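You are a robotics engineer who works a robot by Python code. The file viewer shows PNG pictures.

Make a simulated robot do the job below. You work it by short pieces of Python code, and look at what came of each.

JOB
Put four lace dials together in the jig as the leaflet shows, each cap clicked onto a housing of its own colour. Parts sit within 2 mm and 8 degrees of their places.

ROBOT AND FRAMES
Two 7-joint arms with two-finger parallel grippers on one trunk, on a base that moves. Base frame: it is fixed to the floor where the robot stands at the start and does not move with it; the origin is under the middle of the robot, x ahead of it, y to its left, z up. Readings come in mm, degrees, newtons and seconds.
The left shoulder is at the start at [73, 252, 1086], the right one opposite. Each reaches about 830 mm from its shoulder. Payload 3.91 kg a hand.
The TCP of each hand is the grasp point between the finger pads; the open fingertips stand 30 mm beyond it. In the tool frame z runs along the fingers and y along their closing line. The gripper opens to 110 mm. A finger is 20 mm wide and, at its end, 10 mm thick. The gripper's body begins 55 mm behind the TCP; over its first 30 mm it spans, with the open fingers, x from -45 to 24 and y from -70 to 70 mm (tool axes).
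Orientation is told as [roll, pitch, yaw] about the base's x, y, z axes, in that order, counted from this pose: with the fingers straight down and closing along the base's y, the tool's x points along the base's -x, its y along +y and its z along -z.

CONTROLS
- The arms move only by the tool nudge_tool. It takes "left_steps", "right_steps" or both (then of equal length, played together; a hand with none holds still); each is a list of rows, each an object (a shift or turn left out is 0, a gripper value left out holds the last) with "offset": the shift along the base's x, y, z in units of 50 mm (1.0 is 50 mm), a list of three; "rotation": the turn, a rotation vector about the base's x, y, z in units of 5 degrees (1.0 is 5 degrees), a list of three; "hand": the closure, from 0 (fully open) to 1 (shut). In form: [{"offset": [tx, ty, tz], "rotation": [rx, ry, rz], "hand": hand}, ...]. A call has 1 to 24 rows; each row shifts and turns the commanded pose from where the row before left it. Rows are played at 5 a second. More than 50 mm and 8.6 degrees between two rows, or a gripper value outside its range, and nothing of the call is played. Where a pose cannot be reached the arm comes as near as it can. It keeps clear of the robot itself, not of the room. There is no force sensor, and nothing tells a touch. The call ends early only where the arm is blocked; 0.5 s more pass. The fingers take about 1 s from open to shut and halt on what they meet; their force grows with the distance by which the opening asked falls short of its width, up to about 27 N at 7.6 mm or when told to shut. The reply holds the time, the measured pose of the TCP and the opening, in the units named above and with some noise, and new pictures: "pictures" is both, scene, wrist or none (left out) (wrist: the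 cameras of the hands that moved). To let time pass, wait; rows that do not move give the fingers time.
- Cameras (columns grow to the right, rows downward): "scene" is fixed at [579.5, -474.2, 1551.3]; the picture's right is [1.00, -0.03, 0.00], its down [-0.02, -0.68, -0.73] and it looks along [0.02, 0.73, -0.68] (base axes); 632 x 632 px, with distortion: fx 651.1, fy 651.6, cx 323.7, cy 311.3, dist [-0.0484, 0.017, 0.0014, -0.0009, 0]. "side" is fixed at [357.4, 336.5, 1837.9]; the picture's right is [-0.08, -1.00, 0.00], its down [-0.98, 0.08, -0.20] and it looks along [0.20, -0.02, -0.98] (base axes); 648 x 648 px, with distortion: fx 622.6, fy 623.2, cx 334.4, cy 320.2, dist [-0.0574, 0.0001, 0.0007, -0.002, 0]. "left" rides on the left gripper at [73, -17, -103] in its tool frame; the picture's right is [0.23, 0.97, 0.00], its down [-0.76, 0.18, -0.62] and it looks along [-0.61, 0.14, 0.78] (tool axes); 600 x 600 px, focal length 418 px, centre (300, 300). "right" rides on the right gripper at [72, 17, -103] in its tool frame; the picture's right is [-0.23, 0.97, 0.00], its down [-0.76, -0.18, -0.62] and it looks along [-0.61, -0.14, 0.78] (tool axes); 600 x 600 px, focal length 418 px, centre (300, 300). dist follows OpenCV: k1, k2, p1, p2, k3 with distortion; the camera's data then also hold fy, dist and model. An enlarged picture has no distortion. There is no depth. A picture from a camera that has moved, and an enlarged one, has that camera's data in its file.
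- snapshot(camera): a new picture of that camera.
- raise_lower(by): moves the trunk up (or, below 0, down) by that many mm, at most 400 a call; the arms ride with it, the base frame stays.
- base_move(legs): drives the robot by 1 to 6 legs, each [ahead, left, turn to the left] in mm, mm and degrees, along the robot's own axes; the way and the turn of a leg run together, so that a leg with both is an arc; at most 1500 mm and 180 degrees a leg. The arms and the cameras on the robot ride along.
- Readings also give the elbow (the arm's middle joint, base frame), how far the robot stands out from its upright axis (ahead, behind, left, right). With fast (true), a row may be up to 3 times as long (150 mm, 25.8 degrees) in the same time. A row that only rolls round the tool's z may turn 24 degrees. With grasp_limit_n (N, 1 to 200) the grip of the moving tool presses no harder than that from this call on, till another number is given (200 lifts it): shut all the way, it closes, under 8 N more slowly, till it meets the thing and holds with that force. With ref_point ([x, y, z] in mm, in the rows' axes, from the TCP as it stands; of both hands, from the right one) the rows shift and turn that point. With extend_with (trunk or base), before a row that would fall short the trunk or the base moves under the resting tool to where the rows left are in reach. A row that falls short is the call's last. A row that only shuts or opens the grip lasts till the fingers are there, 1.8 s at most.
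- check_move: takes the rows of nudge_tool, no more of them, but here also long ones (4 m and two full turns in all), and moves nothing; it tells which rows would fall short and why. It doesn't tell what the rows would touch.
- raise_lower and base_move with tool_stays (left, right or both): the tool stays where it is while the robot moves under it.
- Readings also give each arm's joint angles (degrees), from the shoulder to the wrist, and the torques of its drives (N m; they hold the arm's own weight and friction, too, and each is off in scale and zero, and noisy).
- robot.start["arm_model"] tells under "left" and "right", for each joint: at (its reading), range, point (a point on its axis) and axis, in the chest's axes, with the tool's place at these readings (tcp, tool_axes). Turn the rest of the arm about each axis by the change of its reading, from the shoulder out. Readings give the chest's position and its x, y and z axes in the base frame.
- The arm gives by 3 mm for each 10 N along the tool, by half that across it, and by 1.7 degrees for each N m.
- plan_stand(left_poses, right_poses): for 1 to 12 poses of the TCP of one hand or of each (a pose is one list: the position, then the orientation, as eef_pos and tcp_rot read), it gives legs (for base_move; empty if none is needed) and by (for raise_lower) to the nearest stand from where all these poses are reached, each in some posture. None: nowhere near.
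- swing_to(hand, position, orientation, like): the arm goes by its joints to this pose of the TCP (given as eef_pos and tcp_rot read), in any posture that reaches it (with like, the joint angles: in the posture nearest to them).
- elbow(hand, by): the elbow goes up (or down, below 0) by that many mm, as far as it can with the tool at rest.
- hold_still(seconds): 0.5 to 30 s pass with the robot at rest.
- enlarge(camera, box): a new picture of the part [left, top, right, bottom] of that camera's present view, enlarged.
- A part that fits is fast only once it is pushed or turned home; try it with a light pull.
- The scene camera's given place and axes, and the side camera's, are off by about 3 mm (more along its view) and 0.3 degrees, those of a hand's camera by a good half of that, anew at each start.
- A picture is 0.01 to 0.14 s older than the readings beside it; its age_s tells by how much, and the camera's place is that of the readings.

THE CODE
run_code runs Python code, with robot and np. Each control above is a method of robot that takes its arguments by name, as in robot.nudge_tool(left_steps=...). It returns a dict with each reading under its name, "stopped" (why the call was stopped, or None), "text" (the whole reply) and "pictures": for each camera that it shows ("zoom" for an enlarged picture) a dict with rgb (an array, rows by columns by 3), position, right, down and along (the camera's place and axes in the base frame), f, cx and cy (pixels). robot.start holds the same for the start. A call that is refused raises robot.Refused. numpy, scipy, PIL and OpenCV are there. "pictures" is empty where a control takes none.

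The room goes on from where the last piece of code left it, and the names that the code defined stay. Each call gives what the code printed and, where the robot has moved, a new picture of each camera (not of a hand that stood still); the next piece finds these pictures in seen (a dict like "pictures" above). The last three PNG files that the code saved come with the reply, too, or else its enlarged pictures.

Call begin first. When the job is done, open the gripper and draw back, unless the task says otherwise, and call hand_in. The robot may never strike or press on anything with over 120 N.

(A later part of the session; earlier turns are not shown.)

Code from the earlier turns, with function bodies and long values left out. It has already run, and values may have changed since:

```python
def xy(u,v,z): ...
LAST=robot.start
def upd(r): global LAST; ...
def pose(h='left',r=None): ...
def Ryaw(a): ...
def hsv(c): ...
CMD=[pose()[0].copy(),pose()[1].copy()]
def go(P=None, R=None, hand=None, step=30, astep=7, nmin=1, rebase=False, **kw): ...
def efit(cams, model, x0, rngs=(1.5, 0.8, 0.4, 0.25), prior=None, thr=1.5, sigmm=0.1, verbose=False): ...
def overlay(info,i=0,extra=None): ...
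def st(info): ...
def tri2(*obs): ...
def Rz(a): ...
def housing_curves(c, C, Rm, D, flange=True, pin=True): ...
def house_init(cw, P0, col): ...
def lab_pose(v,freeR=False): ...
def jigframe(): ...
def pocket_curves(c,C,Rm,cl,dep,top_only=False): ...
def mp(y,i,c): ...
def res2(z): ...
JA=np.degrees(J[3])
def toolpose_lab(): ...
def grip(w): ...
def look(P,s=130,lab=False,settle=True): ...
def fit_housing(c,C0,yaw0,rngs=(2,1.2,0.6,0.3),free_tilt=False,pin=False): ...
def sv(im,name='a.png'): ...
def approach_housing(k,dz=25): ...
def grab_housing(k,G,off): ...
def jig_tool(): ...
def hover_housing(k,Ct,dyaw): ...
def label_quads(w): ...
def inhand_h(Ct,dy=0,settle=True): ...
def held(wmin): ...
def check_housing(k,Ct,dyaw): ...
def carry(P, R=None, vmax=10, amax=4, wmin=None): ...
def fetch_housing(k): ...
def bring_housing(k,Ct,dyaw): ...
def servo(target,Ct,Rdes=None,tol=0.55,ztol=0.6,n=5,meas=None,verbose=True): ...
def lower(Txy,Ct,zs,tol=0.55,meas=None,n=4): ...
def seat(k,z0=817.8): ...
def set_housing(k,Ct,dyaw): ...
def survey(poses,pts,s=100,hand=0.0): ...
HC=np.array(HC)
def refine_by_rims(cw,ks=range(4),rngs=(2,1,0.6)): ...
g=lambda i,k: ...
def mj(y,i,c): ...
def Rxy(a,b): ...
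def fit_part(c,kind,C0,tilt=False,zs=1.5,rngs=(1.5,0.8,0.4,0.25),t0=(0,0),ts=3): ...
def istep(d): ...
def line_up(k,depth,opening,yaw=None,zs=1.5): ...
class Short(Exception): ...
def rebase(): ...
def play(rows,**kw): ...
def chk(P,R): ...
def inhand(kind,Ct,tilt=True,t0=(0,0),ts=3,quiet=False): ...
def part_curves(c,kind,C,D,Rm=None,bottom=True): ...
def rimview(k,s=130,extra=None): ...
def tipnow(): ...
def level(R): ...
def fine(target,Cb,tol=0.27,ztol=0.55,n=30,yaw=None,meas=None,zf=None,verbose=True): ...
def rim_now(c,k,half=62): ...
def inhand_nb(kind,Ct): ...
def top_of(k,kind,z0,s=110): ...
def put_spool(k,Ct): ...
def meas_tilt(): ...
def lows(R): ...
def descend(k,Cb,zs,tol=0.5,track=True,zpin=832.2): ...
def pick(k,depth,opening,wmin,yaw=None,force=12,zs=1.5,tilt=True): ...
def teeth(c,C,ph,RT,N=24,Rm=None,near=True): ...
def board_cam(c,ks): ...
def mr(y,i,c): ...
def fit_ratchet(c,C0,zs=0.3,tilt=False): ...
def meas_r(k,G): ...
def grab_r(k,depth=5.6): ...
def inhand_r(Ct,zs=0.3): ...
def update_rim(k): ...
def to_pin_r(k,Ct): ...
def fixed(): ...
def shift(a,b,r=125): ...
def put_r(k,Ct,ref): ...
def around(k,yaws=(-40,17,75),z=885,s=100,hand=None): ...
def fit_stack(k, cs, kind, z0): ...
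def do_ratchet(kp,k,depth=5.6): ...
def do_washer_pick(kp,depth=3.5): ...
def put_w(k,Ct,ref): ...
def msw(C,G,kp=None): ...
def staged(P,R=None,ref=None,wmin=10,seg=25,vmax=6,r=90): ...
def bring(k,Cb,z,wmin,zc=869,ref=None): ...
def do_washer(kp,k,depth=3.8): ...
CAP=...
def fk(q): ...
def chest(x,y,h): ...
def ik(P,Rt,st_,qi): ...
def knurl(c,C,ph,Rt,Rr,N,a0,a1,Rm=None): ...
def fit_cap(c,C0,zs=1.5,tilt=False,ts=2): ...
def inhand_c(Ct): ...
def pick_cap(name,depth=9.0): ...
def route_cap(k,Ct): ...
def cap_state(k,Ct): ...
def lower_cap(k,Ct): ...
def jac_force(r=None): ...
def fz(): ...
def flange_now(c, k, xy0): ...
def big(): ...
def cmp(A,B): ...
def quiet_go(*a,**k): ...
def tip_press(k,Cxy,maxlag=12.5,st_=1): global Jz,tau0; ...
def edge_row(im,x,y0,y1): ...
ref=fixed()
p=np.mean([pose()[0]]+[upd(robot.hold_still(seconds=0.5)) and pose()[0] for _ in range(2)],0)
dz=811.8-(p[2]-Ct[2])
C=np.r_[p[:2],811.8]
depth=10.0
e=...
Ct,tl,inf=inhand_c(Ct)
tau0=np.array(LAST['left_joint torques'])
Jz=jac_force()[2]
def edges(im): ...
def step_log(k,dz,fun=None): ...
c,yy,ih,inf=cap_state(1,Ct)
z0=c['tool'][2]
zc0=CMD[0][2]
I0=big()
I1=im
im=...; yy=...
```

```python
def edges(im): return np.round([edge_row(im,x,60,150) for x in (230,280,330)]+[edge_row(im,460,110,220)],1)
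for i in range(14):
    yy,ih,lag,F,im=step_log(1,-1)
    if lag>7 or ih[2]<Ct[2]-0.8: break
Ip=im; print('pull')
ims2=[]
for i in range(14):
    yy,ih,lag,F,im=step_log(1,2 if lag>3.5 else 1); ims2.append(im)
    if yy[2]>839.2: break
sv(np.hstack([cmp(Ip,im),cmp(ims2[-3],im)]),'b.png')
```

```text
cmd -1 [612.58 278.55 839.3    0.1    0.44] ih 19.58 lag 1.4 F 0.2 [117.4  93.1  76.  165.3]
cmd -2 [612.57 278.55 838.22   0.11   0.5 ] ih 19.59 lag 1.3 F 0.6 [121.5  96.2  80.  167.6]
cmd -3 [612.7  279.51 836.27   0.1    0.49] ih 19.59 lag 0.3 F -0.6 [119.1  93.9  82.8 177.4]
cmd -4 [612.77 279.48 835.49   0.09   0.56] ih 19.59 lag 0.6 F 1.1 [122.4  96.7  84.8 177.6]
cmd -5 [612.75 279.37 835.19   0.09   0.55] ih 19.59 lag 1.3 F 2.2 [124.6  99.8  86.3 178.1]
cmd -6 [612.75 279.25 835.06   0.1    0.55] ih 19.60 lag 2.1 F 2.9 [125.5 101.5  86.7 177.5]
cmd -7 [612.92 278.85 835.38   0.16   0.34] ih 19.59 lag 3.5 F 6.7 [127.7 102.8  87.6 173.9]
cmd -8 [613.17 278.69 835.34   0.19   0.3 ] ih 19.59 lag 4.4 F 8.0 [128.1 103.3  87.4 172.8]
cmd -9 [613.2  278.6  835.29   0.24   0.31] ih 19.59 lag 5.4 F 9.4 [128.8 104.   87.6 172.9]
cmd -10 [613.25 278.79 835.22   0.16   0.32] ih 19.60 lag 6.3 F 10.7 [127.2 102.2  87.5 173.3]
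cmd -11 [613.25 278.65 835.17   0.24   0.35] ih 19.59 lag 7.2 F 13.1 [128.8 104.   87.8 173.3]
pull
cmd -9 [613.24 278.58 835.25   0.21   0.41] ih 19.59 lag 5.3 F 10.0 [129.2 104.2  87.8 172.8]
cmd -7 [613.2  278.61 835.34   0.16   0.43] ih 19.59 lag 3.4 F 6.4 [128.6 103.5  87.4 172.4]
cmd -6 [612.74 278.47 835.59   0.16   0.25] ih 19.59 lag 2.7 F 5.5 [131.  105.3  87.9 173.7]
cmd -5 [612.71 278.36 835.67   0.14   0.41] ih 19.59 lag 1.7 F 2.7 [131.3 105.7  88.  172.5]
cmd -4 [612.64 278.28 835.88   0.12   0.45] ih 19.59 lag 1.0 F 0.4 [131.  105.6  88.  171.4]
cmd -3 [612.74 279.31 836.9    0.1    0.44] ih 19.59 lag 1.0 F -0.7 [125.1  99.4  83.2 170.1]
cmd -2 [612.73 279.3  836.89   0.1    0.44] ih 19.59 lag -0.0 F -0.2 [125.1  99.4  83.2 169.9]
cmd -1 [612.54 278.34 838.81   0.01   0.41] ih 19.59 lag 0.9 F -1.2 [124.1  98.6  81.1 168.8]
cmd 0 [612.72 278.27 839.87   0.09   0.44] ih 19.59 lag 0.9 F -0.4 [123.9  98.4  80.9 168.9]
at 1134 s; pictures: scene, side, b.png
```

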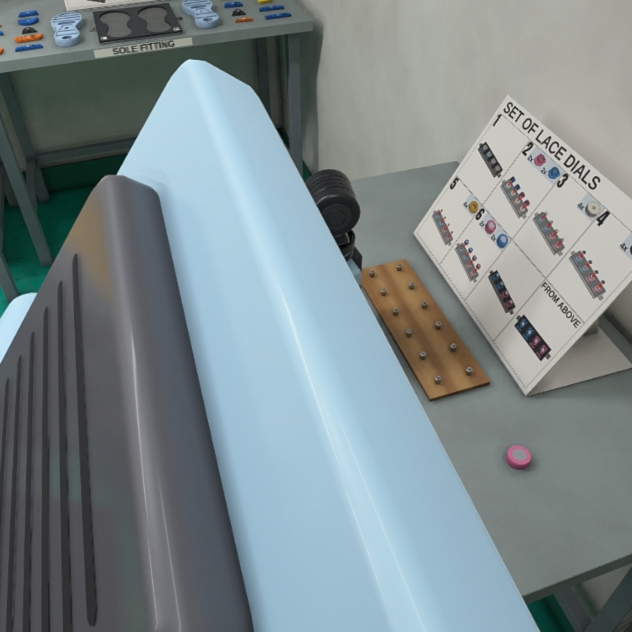

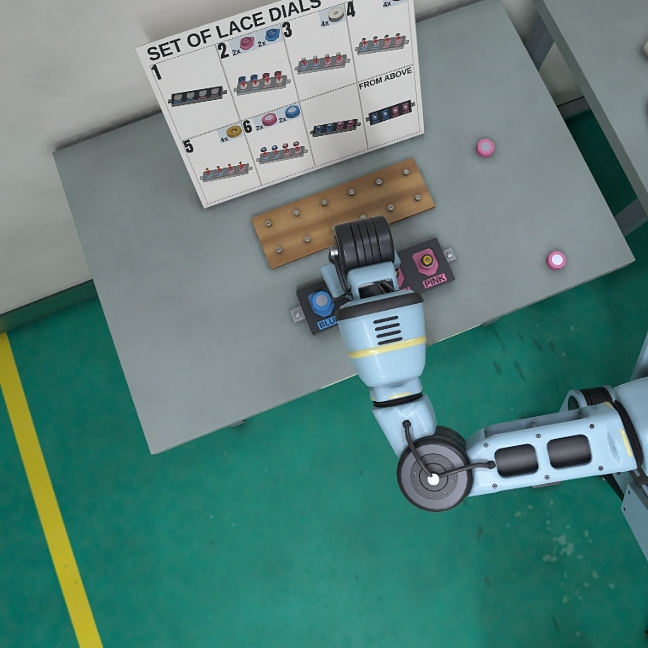

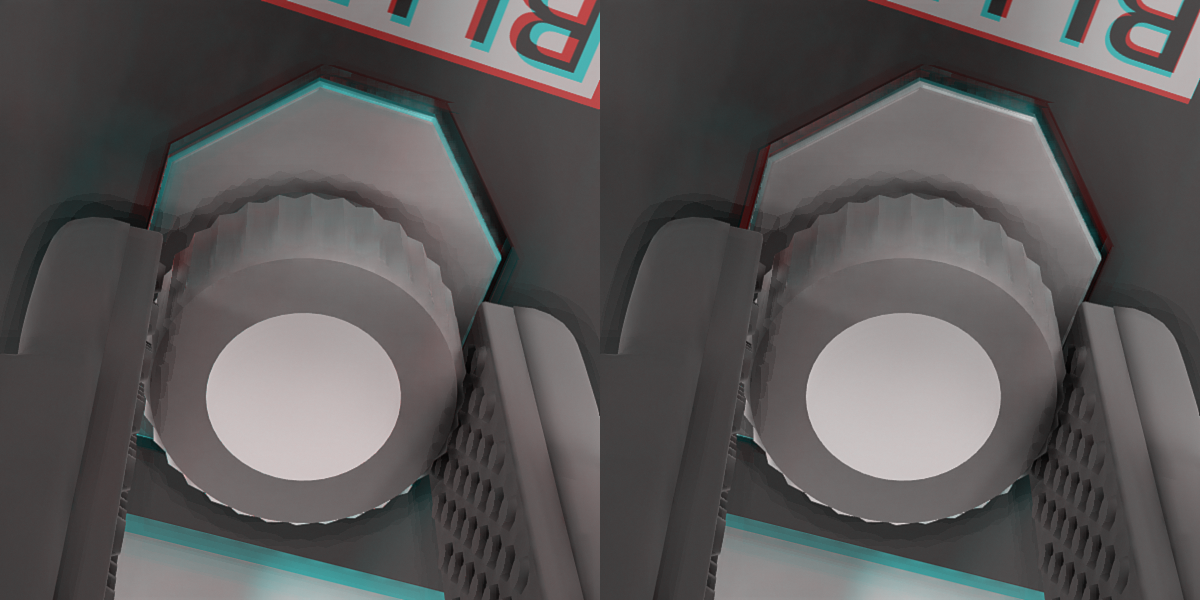

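```python
def set_back(k):
    for i in range(9):
        yy,ih,lag,F,im=step_log(k,-1)
        if yy[2]<836.0 or F>3: break
    if yy[2]>836.3: raise Short('not down')
    go(hand=grip(46)); upd(robot.hold_still(seconds=0.5))
    go(CMD[0]+[0,0,22],step=5)
    c=look(np.r_[HC[k][:2],834],150,lab=True); yy,inf=fit_cap(c,np.r_[yy[:2],836],tilt=True,zs=3); print('free',yy,st(inf)); sv(overlay(inf),'a.png')
    go(CMD[0]+[0,0,15],step=8)
    return yy
CT1=set_back(1)
```

```text
cmd -1 [612.8  279.27 838.85   0.13   0.44] ih 19.59 lag 0.9 F 0.1 [124.5  98.6  81.2 168.9]
cmd -2 [612.77 279.26 837.83   0.18   0.39] ih 19.59 lag 0.9 F 0.3 [124.8  98.8  81.6 169.1]
cmd -3 [612.76 279.27 836.74   0.11   0.47] ih 19.59 lag 0.8 F -0.1 [125.1  99.5  83.4 170. ]
cmd -4 [612.82 278.23 835.84   0.16   0.31] ih 19.59 lag 0.9 F 1.5 [131.2 105.5  87.7 171.7]
free [612.76 278.3  835.8   -0.07   0.19] inl 75/75/72 med 0.005
at 1142 s; pictures: scene, left, side, a.png
```

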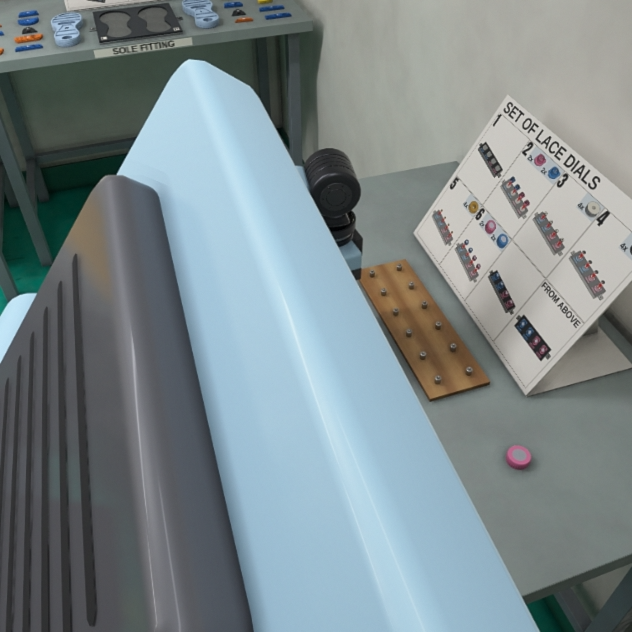

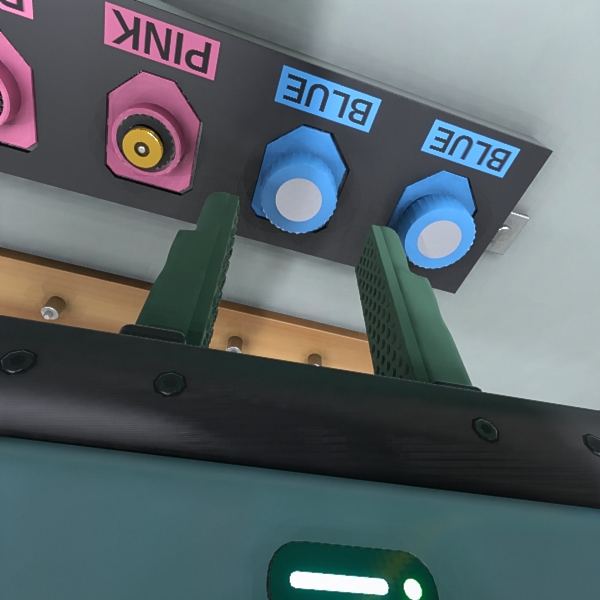

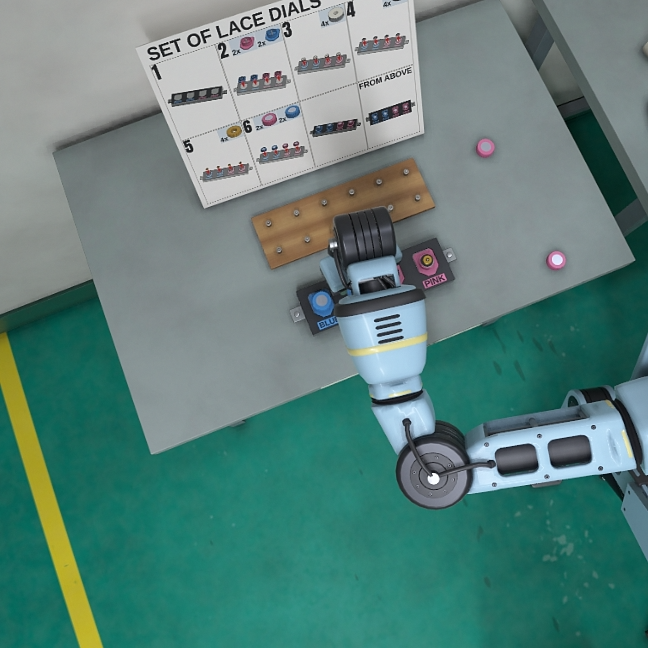

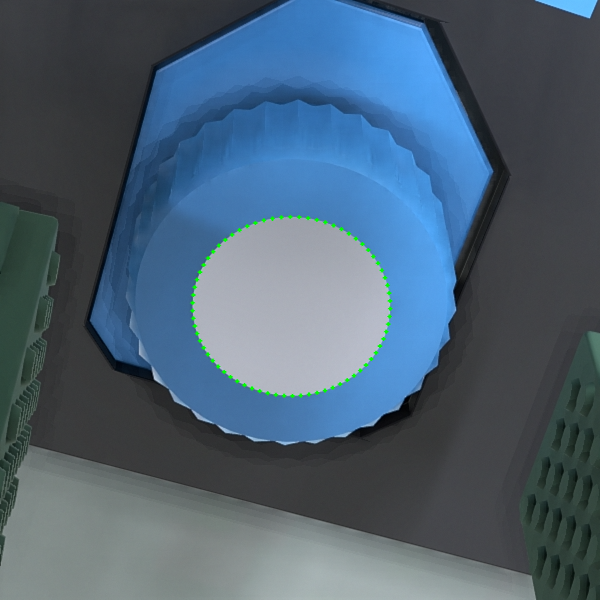

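```python
Ct,tl,inf=pick_cap('pf',depth=10.0); sv(overlay(inf),'a.png')
```

```text
above [ 1.09 -0.58 -6.04] [856.46  22.61 810.86] inl 75/75/72 med 0.005
above [-0.29 -0.26  0.26] [856.87  22.56 811.58] inl 75/75/72 med 0.006
at grip [-1.27 -0.3   0.29] inl 75/75/72 med 0.005
at grip [-0.28 -0.34  0.21] inl 75/75/72 med 0.005
w 31.1 in hand [ 0.42 -0.04 19.66] tilt [0.05 0.07] inl 75/75/72 med 0.005
at 1156 s; pictures: scene, left, side, a.png
```

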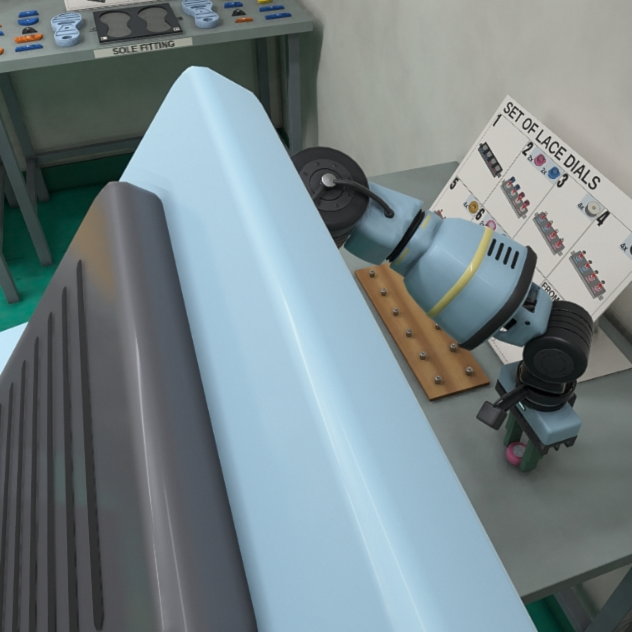

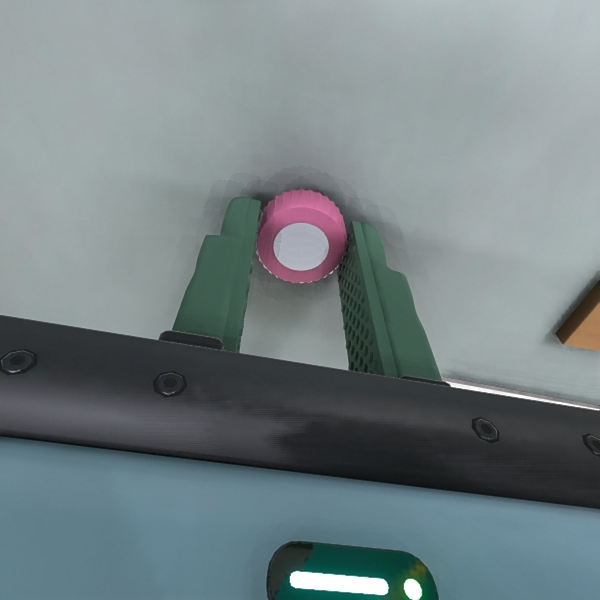

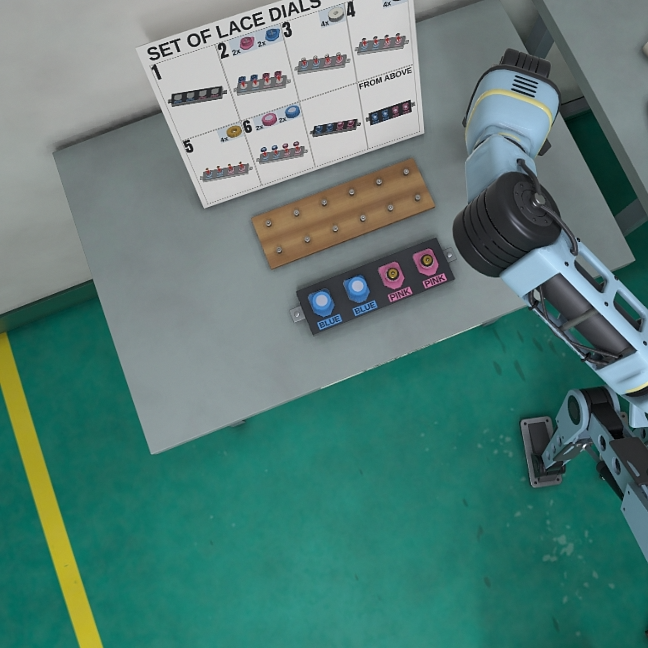

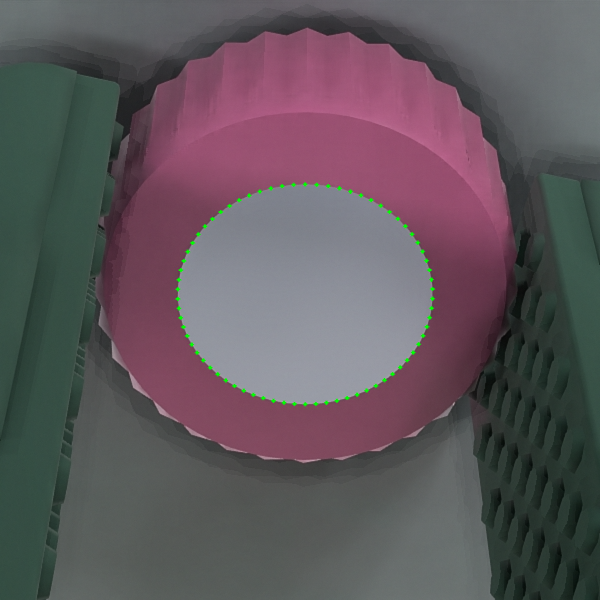

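```python
route_cap(2,Ct); Ct,tl,inf=inhand_c(Ct); sv(overlay(inf),'a.png')
```

```text
[(31.1, [0.0, 0.0], 0.98), (31.1, [0.0, 0.0], 0.97), (31.1, [0.0, 0.0], 0.94), (31.1, [0.0, 0.0], 0.94)]
[(31.1, [0.0, 0.0], 0.94), (31.1, [0.0, 0.0], 0.94), (31.1, [0.0, 0.0], 0.94), (31.1, [0.0, 0.0], 0.94)]
[(31.1, [0.0, 0.0], 0.92)]
[(31.1, [0.0, 0.0], 0.92), (31.1, [0.0, 0.0], 0.92)]
arrive [ 0.85 -1.14 -3.72]
w 31.1 in hand [ 0.45 -0.05 19.6 ] tilt [ 0.07 -0.03] inl 75/75/72 med 0.005
at 1180 s; pictures: scene, left, side, a.png
```

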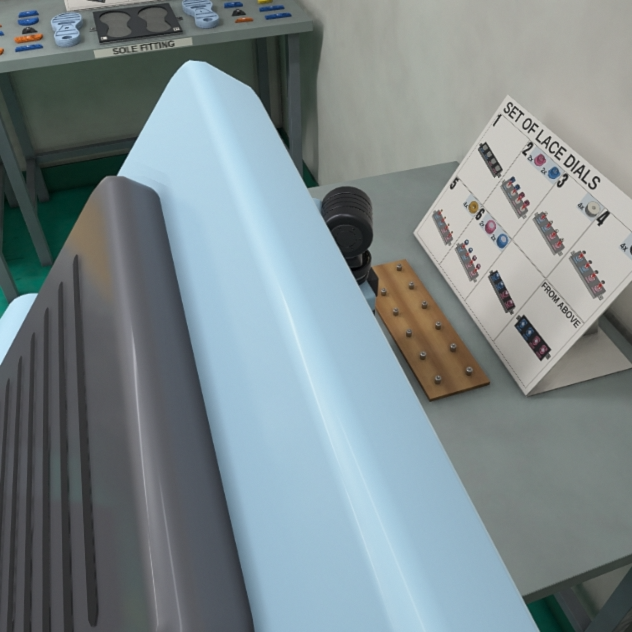

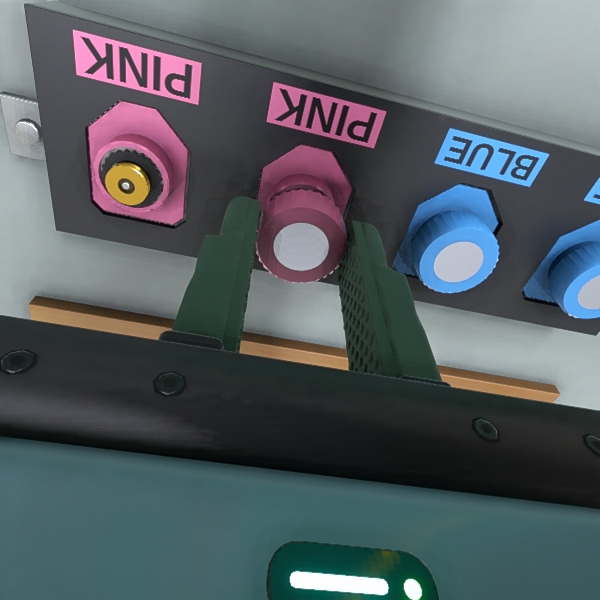

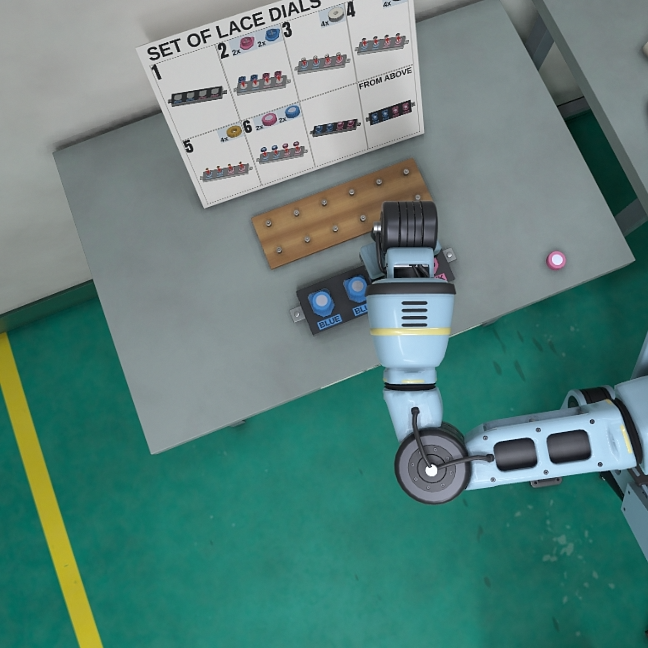

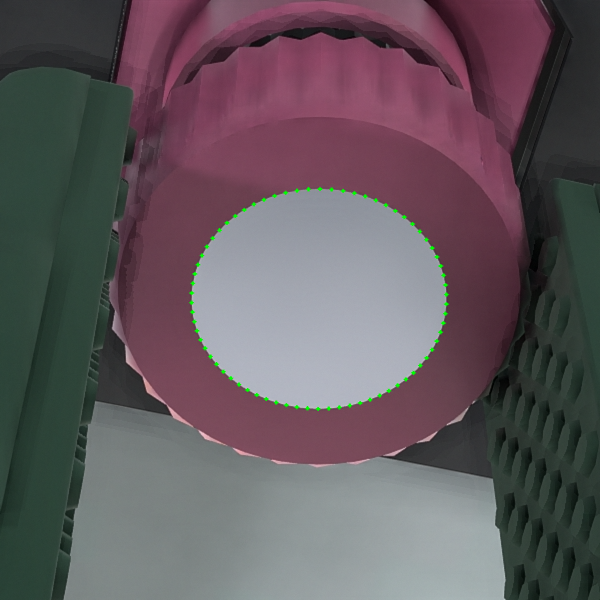

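```python
def edge_row_p(im,x,y0,y1):
    b=im[y0:y1,x-2:x+3].astype(float).mean(1); s=b[:,0]-b[:,1]; th=(s.max()+s.min())/2
    i=np.argmax(s>th); return y0+i-1+(th-s[i-1])/(s[i]-s[i-1])
def edges(im): return np.round([edge_row_p(im,x,60,150) for x in (230,280,330)]+[edge_row_p(im,460,110,220)],1)
def press_pull(k):
    global tau0,Jz,z0,zc0
    upd(robot.hold_still(seconds=0.5)); tau0=np.array(LAST['left_joint torques']); Jz=jac_force()[2]
    c,yy,ih,inf=cap_state(k,Ct); z0=c['tool'][2]; zc0=CMD[0][2]; print(yy)
    for i in range(15):
        yy,ih,lag,F,im=step_log(k,-1)
        if lag>2.6 and yy[2]>836.6: raise Short('resistance too early')
        if lag>6.8 or ih[2]<Ct[2]-0.8: break
    Ip=im; print('pull'); L=[]
    for i in range(14):
        yy,ih,lag,F,im=step_log(k,2 if lag>3.5 else 1); L.append(im)
        if yy[2]>839.0: break
    sv(np.hstack([cmp(Ip,im),cmp(L[-3],im)]),'b.png')
e=lower_cap(2,Ct); print(e)
assert np.linalg.norm(e[:2])<0.9
press_pull(2)
```

```text
fine 2 [[-0.06, -0.1, -2.8], [-0.03, -0.12, 0.25]] rpy [-0.15 -0.25 17.3 ]
  z 831.0 err [-0.15  0.14  0.4 ] w 31.1
  z 828.0 err [-0.58  0.19  0.02] w 31.1
  z 828.0 err [0.5  0.15 0.06] w 31.1
fine 4 [[0.43, 0.13, 1.02], [0.45, 0.12, 0.01], [0.61, 0.12, 0.57], [-0.17, 0.13, -0.22]] rpy [-0.11 -0.3  12.68]
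  z 828.0 err [-0.13  0.12 -0.11] w 31.1
[-0.13  0.12 -0.11]
[630.73 216.81 840.4    0.04  -0.02]
cmd -1 [631.26 216.78 839.8    0.07  -0.04] ih 19.56 lag 0.4 F 0.5 [106.2  70.6  70.3 161.5]
cmd -2 [631.28 216.8  838.67   0.05   0.07] ih 19.56 lag 0.3 F 0.7 [110.3  73.9  74.1 165.1]
cmd -3 [631.25 216.83 837.59  -0.01   0.09] ih 19.56 lag 0.2 F 0.2 [114.2  78.4  78.7 169.9]
cmd -4 [631.19 216.84 836.58   0.     0.05] ih 19.56 lag 0.2 F 0.8 [118.   81.9  82.4 173.4]
cmd -5 [631.17 216.84 835.63   0.03   0.02] ih 19.56 lag 0.2 F 1.1 [121.4  85.7  86.1 175.8]
cmd -6 [631.17 216.76 835.27   0.04   0.01] ih 19.56 lag 0.9 F 2.4 [123.1  87.4  87.2 175.4]
cmd -7 [630.97 217.   835.61   0.18   0.03] ih 19.57 lag 2.2 F 5.5 [121.2  85.1  87.8 181.3]
cmd -8 [631.18 216.92 835.44   0.12  -0.05] ih 19.57 lag 3.1 F 6.3 [121.3  85.3  87.6 181.8]
cmd -9 [631.32 216.94 835.39   0.13  -0.05] ih 19.57 lag 4.0 F 8.2 [121.1  84.9  87.4 181.8]
cmd -10 [631.42 216.97 835.34   0.16  -0.04] ih 19.57 lag 5.0 F 9.7 [120.6  84.4  87.4 182.1]
cmd -11 [631.3  216.94 835.32   0.21  -0.19] ih 19.56 lag 5.9 F 13.2 [120.8  84.8  87.7 181.9]
cmd -12 [631.43 216.93 835.26   0.24  -0.09] ih 19.58 lag 6.9 F 13.8 [120.6  84.5  87.5 181.8]
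pull
cmd -10 [631.21 216.94 835.36   0.16  -0.19] ih 19.56 lag 5.0 F 11.3 [121.2  85.   87.6 181.9]
cmd -8 [631.39 217.01 835.42   0.11   0.02] ih 19.55 lag 3.0 F 6.9 [120.5  84.6  87.4 181.5]
cmd -7 [631.39 217.02 835.51   0.08   0.06] ih 19.56 lag 2.1 F 4.9 [120.3  84.2  87.6 181.5]
cmd -6 [631.38 217.04 835.62   0.04   0.08] ih 19.56 lag 1.2 F 3.3 [119.7  83.9  87.3 181.9]
cmd -5 [631.31 217.05 835.79   0.01   0.09] ih 19.55 lag 0.4 F 0.8 [118.9  83.6  87.  181.9]
cmd -4 [631.23 217.13 836.24  -0.02   0.06] ih 19.55 lag -0.2 F 1.1 [117.   81.5  86.5 181.6]
cmd -3 [631.12 217.18 837.66   0.02  -0.02] ih 19.54 lag 0.3 F -0.3 [114.8  78.4  85.4 179.9]
cmd -2 [631.16 217.18 838.58   0.01   0.07] ih 19.54 lag 0.2 F -0.0 [114.   77.7  84.3 179.3]
cmd -1 [631.19 217.23 839.63  -0.02  -0.01] ih 19.54 lag 0.2 F 0.0 [113.9  77.6  83.6 179.3]
at 1214 s; pictures: scene, left, side, b.png
```

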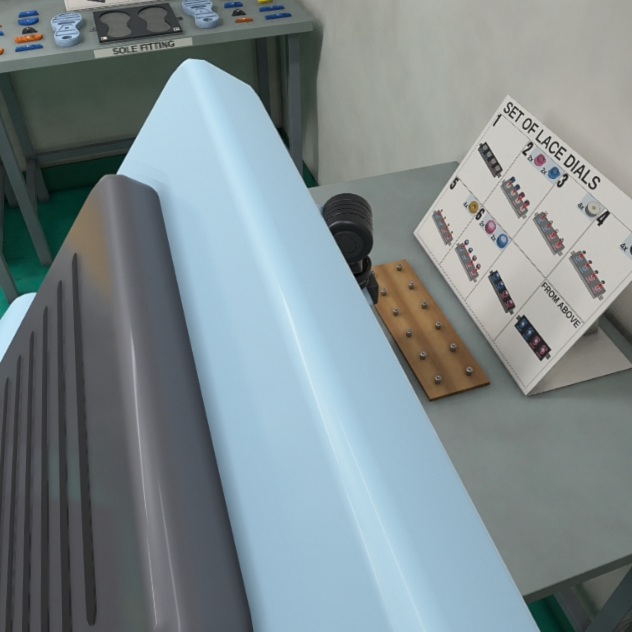

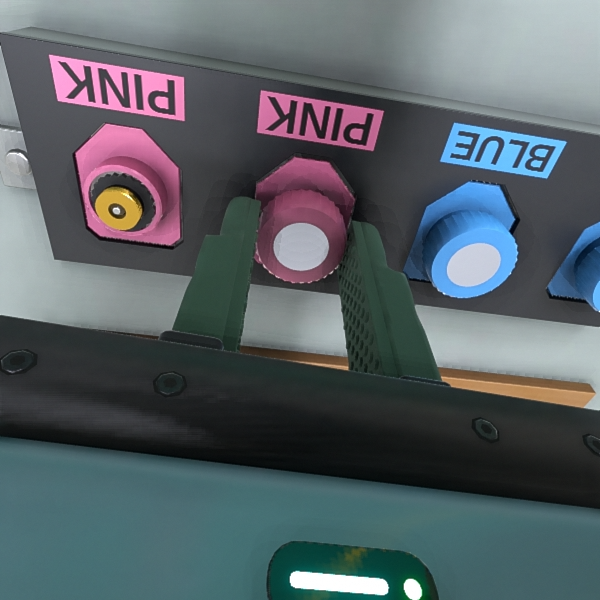

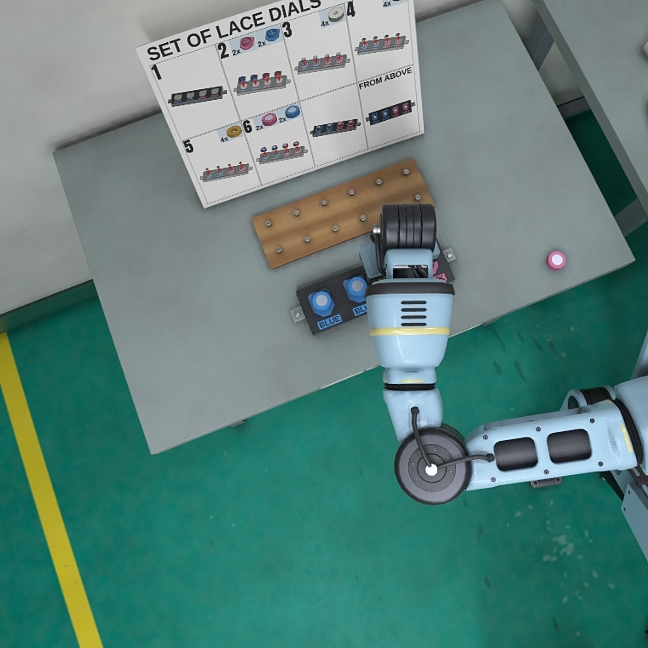

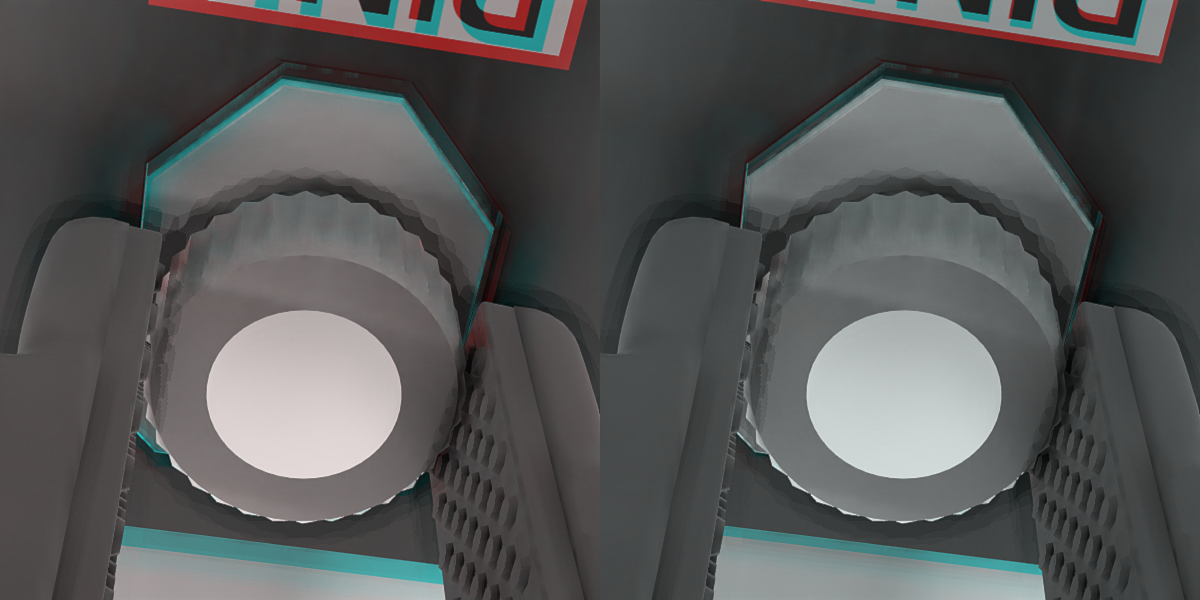

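```python
CT2=set_back(2)
for z in (878,):
    print(chk(np.r_[CAP['pn'][:2],z],Ryaw(JA)))
print(chk(np.r_[CAP['pn'][:2],831],Ryaw(JA)))
```

```text
cmd -2 [631.23 217.25 838.55   0.02   0.03] ih 19.54 lag 0.1 F 0.6 [113.9  77.8  84.5 179.3]
cmd -3 [631.12 216.84 837.53   0.09   0.06] ih 19.56 lag 0.1 F 0.6 [115.   78.8  85.5 179.6]
cmd -4 [631.04 216.82 837.77   0.1    0.1 ] ih 19.56 lag 1.4 F -0.5 [115.1  79.   85.5 179.8]
cmd -5 [631.2  216.98 835.79   0.01  -0.01] ih 19.55 lag 0.4 F 2.3 [120.3  84.2  87.5 181.9]
free [631.23 217.06 835.83  -0.08   0.16] inl 75/75/72 med 0.004
every row is in reach
every row is in reach
at 1222 s; pictures: scene, left, side, a.png
```

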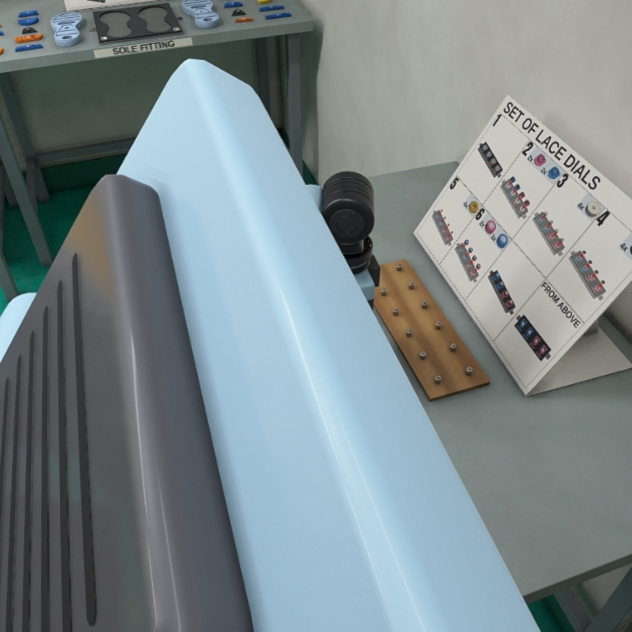

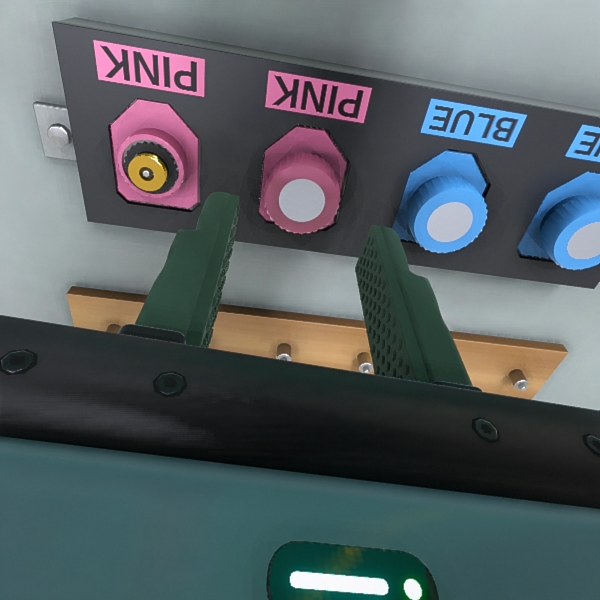

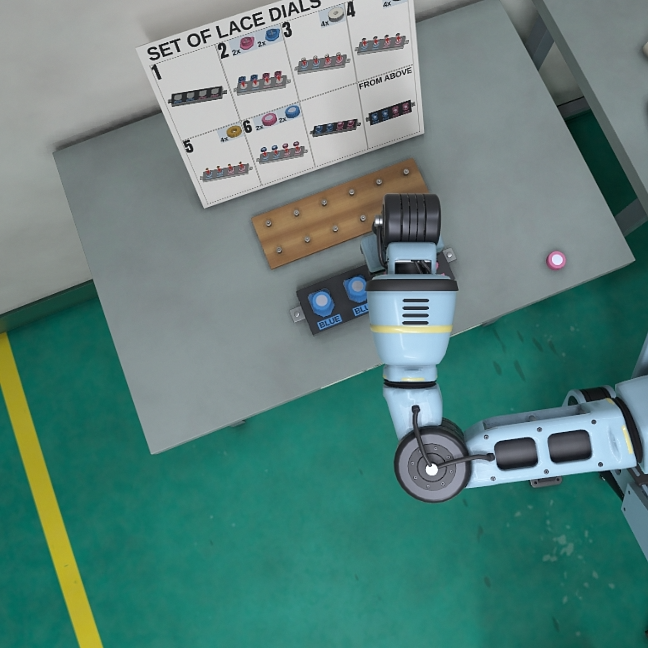

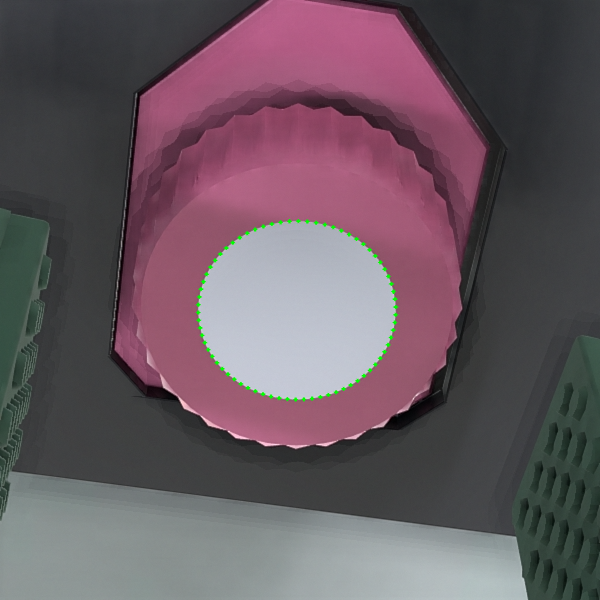

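```python
Ct,tl,inf=pick_cap('pn',depth=10.0); sv(overlay(inf),'a.png'); print(LAST['left_joint angles'])
```

```text
above [-0.55 -2.75 -4.48] [638.09 -72.9  811.94] inl 75/75/72 med 0.005
above [ 1.03  0.31 -0.37] [636.9  -73.57 811.71] inl 75/75/72 med 0.004
at grip [-0.34  0.45 -0.68] inl 75/75/72 med 0.004
w 31.0 in hand [ 0.26 -0.04 20.62] tilt [-0.05  0.09] inl 75/75/72 med 0.004
[-24.2, 115.4, 38.5, 137.8, 85.4, -66.6, 85.3]
at 1234 s; pictures: scene, left, side, a.png
```

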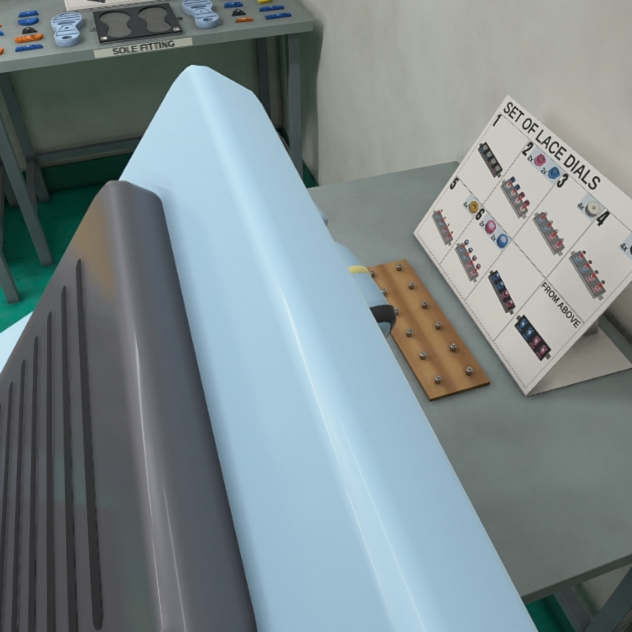

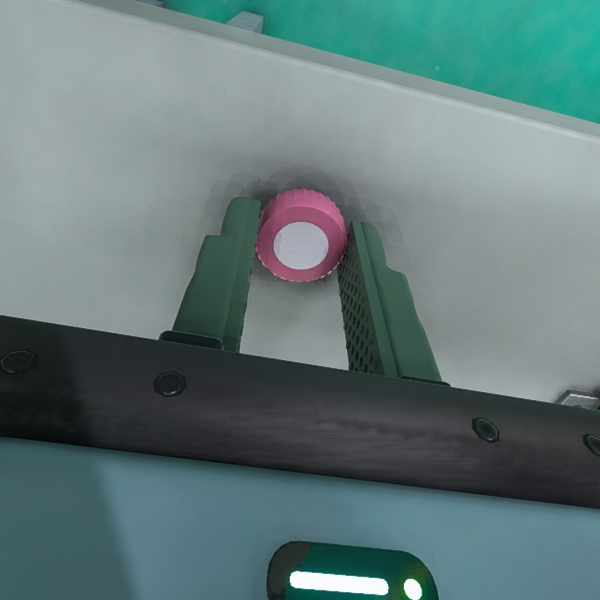

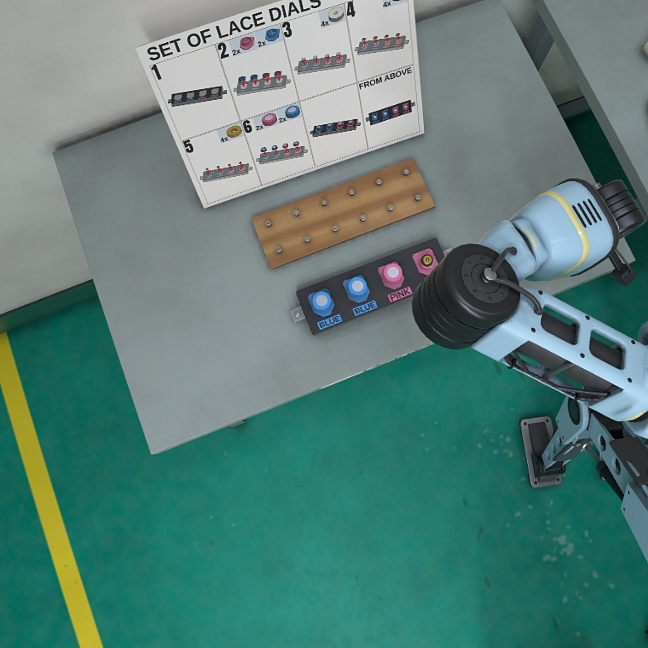

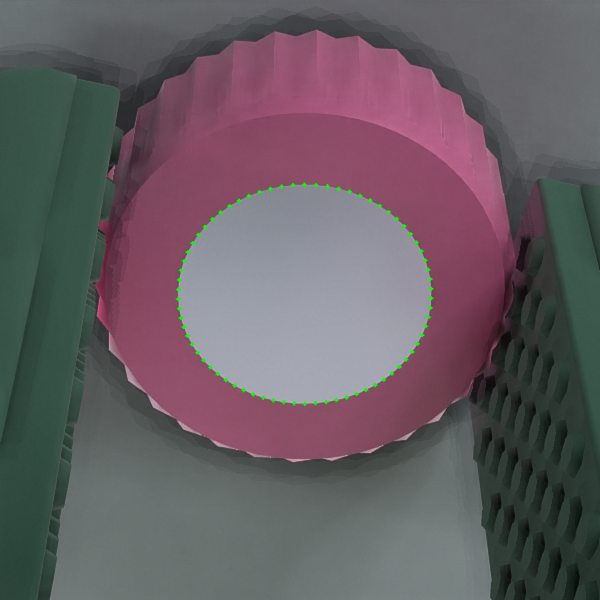

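```python
route_cap(3,Ct); Ct,tl,inf=inhand_c(Ct); sv(overlay(inf),'a.png')
```

```text
[(31.0, [0.0, 0.0], 0.99), (31.0, [0.0, 0.0], 0.99), (31.0, [0.0, 0.0], 0.99), (31.0, [0.0, 0.0], 0.98), (31.0, [0.0, 0.0], 0.97)]
[(31.0, [0.0, 0.0], 0.97), (31.0, [0.0, 0.0], 0.97)]
[(31.0, [0.0, 0.0], 0.95)]
[(31.0, [0.0, 0.0], 0.97), (31.0, [0.0, 0.0], 0.97)]
arrive [-1.13 -0.73 -4.46]
w 31.0 in hand [ 0.26 -0.04 20.6 ] tilt [0.01 0.05] inl 75/75/72 med 0.004
at 1256 s; pictures: scene, left, side, a.png
```

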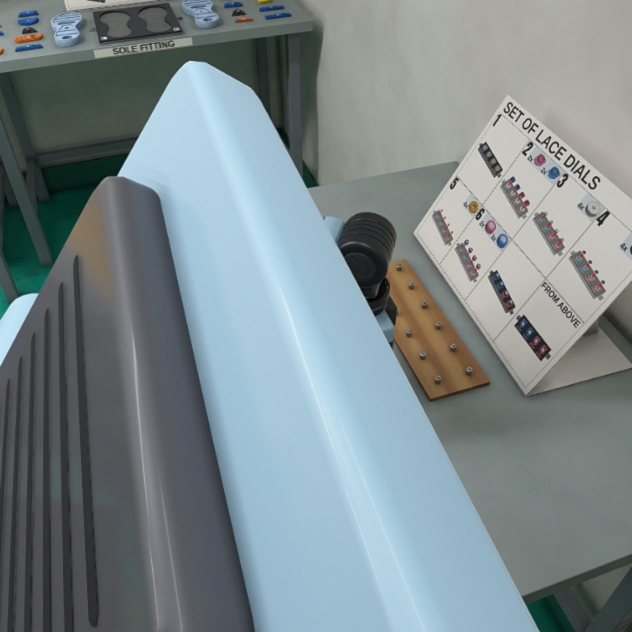

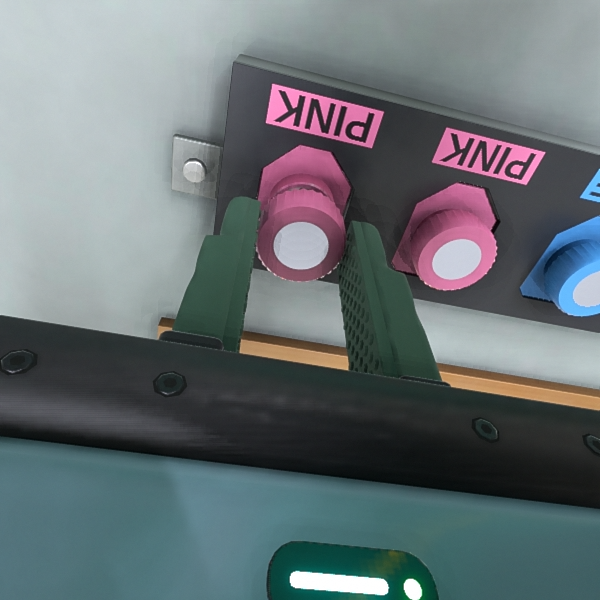

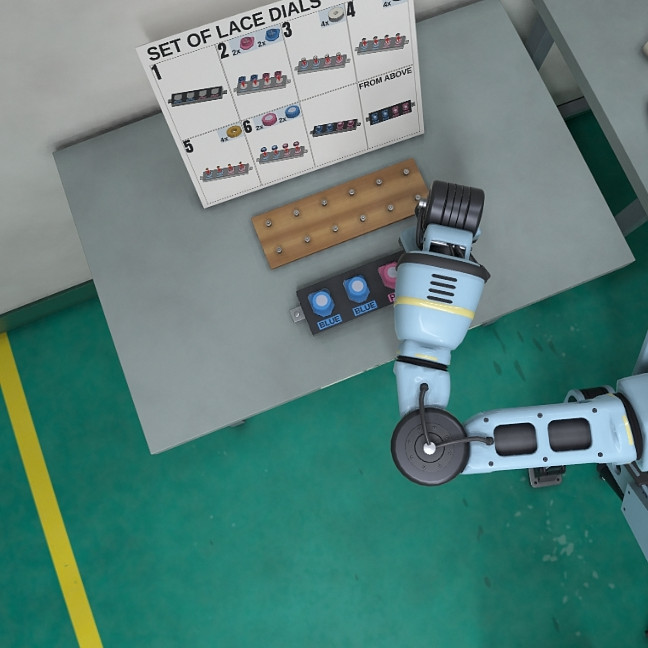

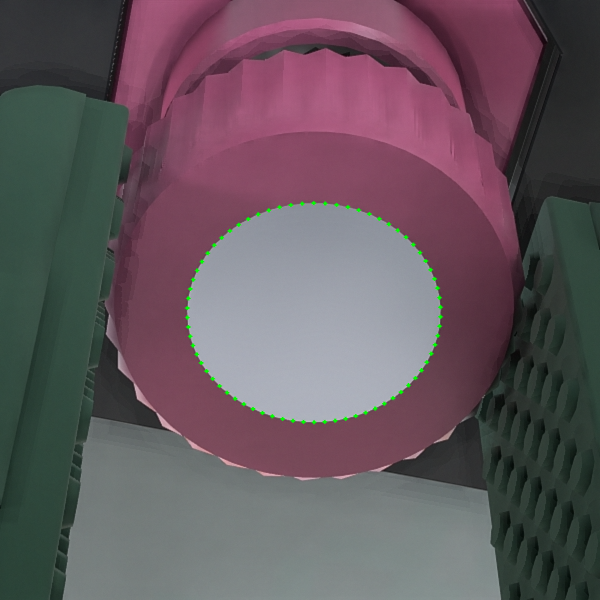

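```python
e=lower_cap(3,Ct); print(e)
assert np.linalg.norm(e[:2])<0.9
press_pull(3)
```

```text
fine 9 [[-0.51, 0.0, -0.09], [0.76, -0.0, -0.1], [-0.76, 0.01, -0.05], [0.21, -0.0, 0.13]] rpy [ 0.09 -0.08 12.35]
  z 831.0 err [ 0.14  0.07 -0.7 ] w 31.0
  z 828.0 err [0.57 0.04 1.  ] w 31.0
  z 828.0 err [-0.47  0.07  0.96] w 31.0
fine 4 [[-0.44, 0.07, 1.98], [-0.53, -0.28, 0.53], [0.02, -0.28, -0.55], [0.06, -0.21, 0.45]] rpy [ 0.1  -0.03 21.25]
  z 828.0 err [ 0.09 -0.22 -0.56] w 31.0
[ 0.09 -0.22 -0.56]
[649.01 156.03 840.8    0.07   0.13]
cmd -1 [648.96 155.45 839.27   0.06   0.05] ih 20.58 lag -0.5 F 0.8 [120.4  94.5  76.  165.8]
cmd -2 [648.93 155.47 838.22   0.03   0.04] ih 20.57 lag -0.6 F 0.7 [124.2  98.4  79.8 168.8]
cmd -3 [648.89 155.45 837.31  -0.05   0.05] ih 20.58 lag -0.5 F 0.8 [128.  102.3  83.6 170.8]
cmd -4 [648.93 155.45 836.07   0.01   0.2 ] ih 20.58 lag -0.7 F 1.2 [132.  106.3  87.5 173.8]
cmd -5 [648.84 155.4  835.54   0.01   0.01] ih 20.58 lag -0.3 F 1.4 [135.  109.1  90.2 174.4]
cmd -6 [648.82 155.31 835.26   0.01  -0.  ] ih 20.58 lag 0.5 F 2.5 [136.2 110.5  91.6 174.6]
cmd -7 [649.08 155.6  835.54   0.07  -0.07] ih 20.57 lag 1.7 F 5.1 [130.6 104.8  86.5 174.1]
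cmd -8 [649.   155.59 835.44   0.12  -0.21] ih 20.57 lag 2.6 F 8.3 [130.9 105.1  86.9 173.8]
cmd -9 [648.84 155.65 835.42   0.14  -0.23] ih 20.57 lag 3.6 F 10.1 [131.3 105.4  88.5 173. ]
cmd -10 [649.23 155.55 835.34   0.12  -0.16] ih 20.58 lag 4.5 F 11.0 [130.9 105.1  86.1 173.8]
cmd -11 [649.3  155.46 835.34   0.15  -0.28] ih 20.58 lag 5.5 F 13.9 [131.  105.1  85.9 173.9]
cmd -12 [649.3  155.65 835.43   0.09  -0.25] ih 20.56 lag 6.6 F 15.1 [129.  103.4  85.5 173.9]
cmd -13 [649.47 155.6  835.25   0.04  -0.14] ih 20.52 lag 7.4 F 17.3 [130.1 104.   85.3 173.8]
pull
cmd -11 [649.46 155.53 835.29   0.    -0.08] ih 20.51 lag 5.4 F 13.7 [130.7 104.8  85.8 174.3]
cmd -9 [648.75 155.74 835.45   0.06  -0.24] ih 20.51 lag 3.6 F 8.9 [131.3 105.4  89.5 173.8]
cmd -7 [648.98 155.87 835.51  -0.05   0.14] ih 20.51 lag 1.6 F 5.6 [129.  103.2  86.8 173.5]
cmd -6 [649.05 155.86 835.64  -0.1    0.19] ih 20.51 lag 0.8 F 3.3 [128.2 102.5  85.9 173.8]
cmd -5 [649.04 155.88 835.82  -0.12   0.23] ih 20.50 lag -0.0 F 0.5 [127.3 102.   85.6 174.1]
cmd -4 [649.07 156.88 836.88  -0.13   0.18] ih 20.51 lag 0.0 F 0.8 [121.2  95.   79.8 172.5]
cmd -3 [649.04 155.84 837.9   -0.15   0.17] ih 20.50 lag 0.0 F -0.2 [120.6  94.8  78.7 167.9]
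cmd -2 [649.04 155.86 837.89  -0.14   0.16] ih 20.51 lag -1.0 F 0.6 [120.8  94.7  78.7 168.1]
cmd -1 [649.06 155.86 838.83  -0.14   0.18] ih 20.51 lag -1.0 F 0.3 [120.1  94.2  77.6 167.8]
cmd 0 [649.09 155.87 840.77  -0.13   0.16] ih 20.51 lag -0.1 F 0.3 [119.7  93.8  77.  167.7]
at 1302 s; pictures: scene, left, side, b.png
```

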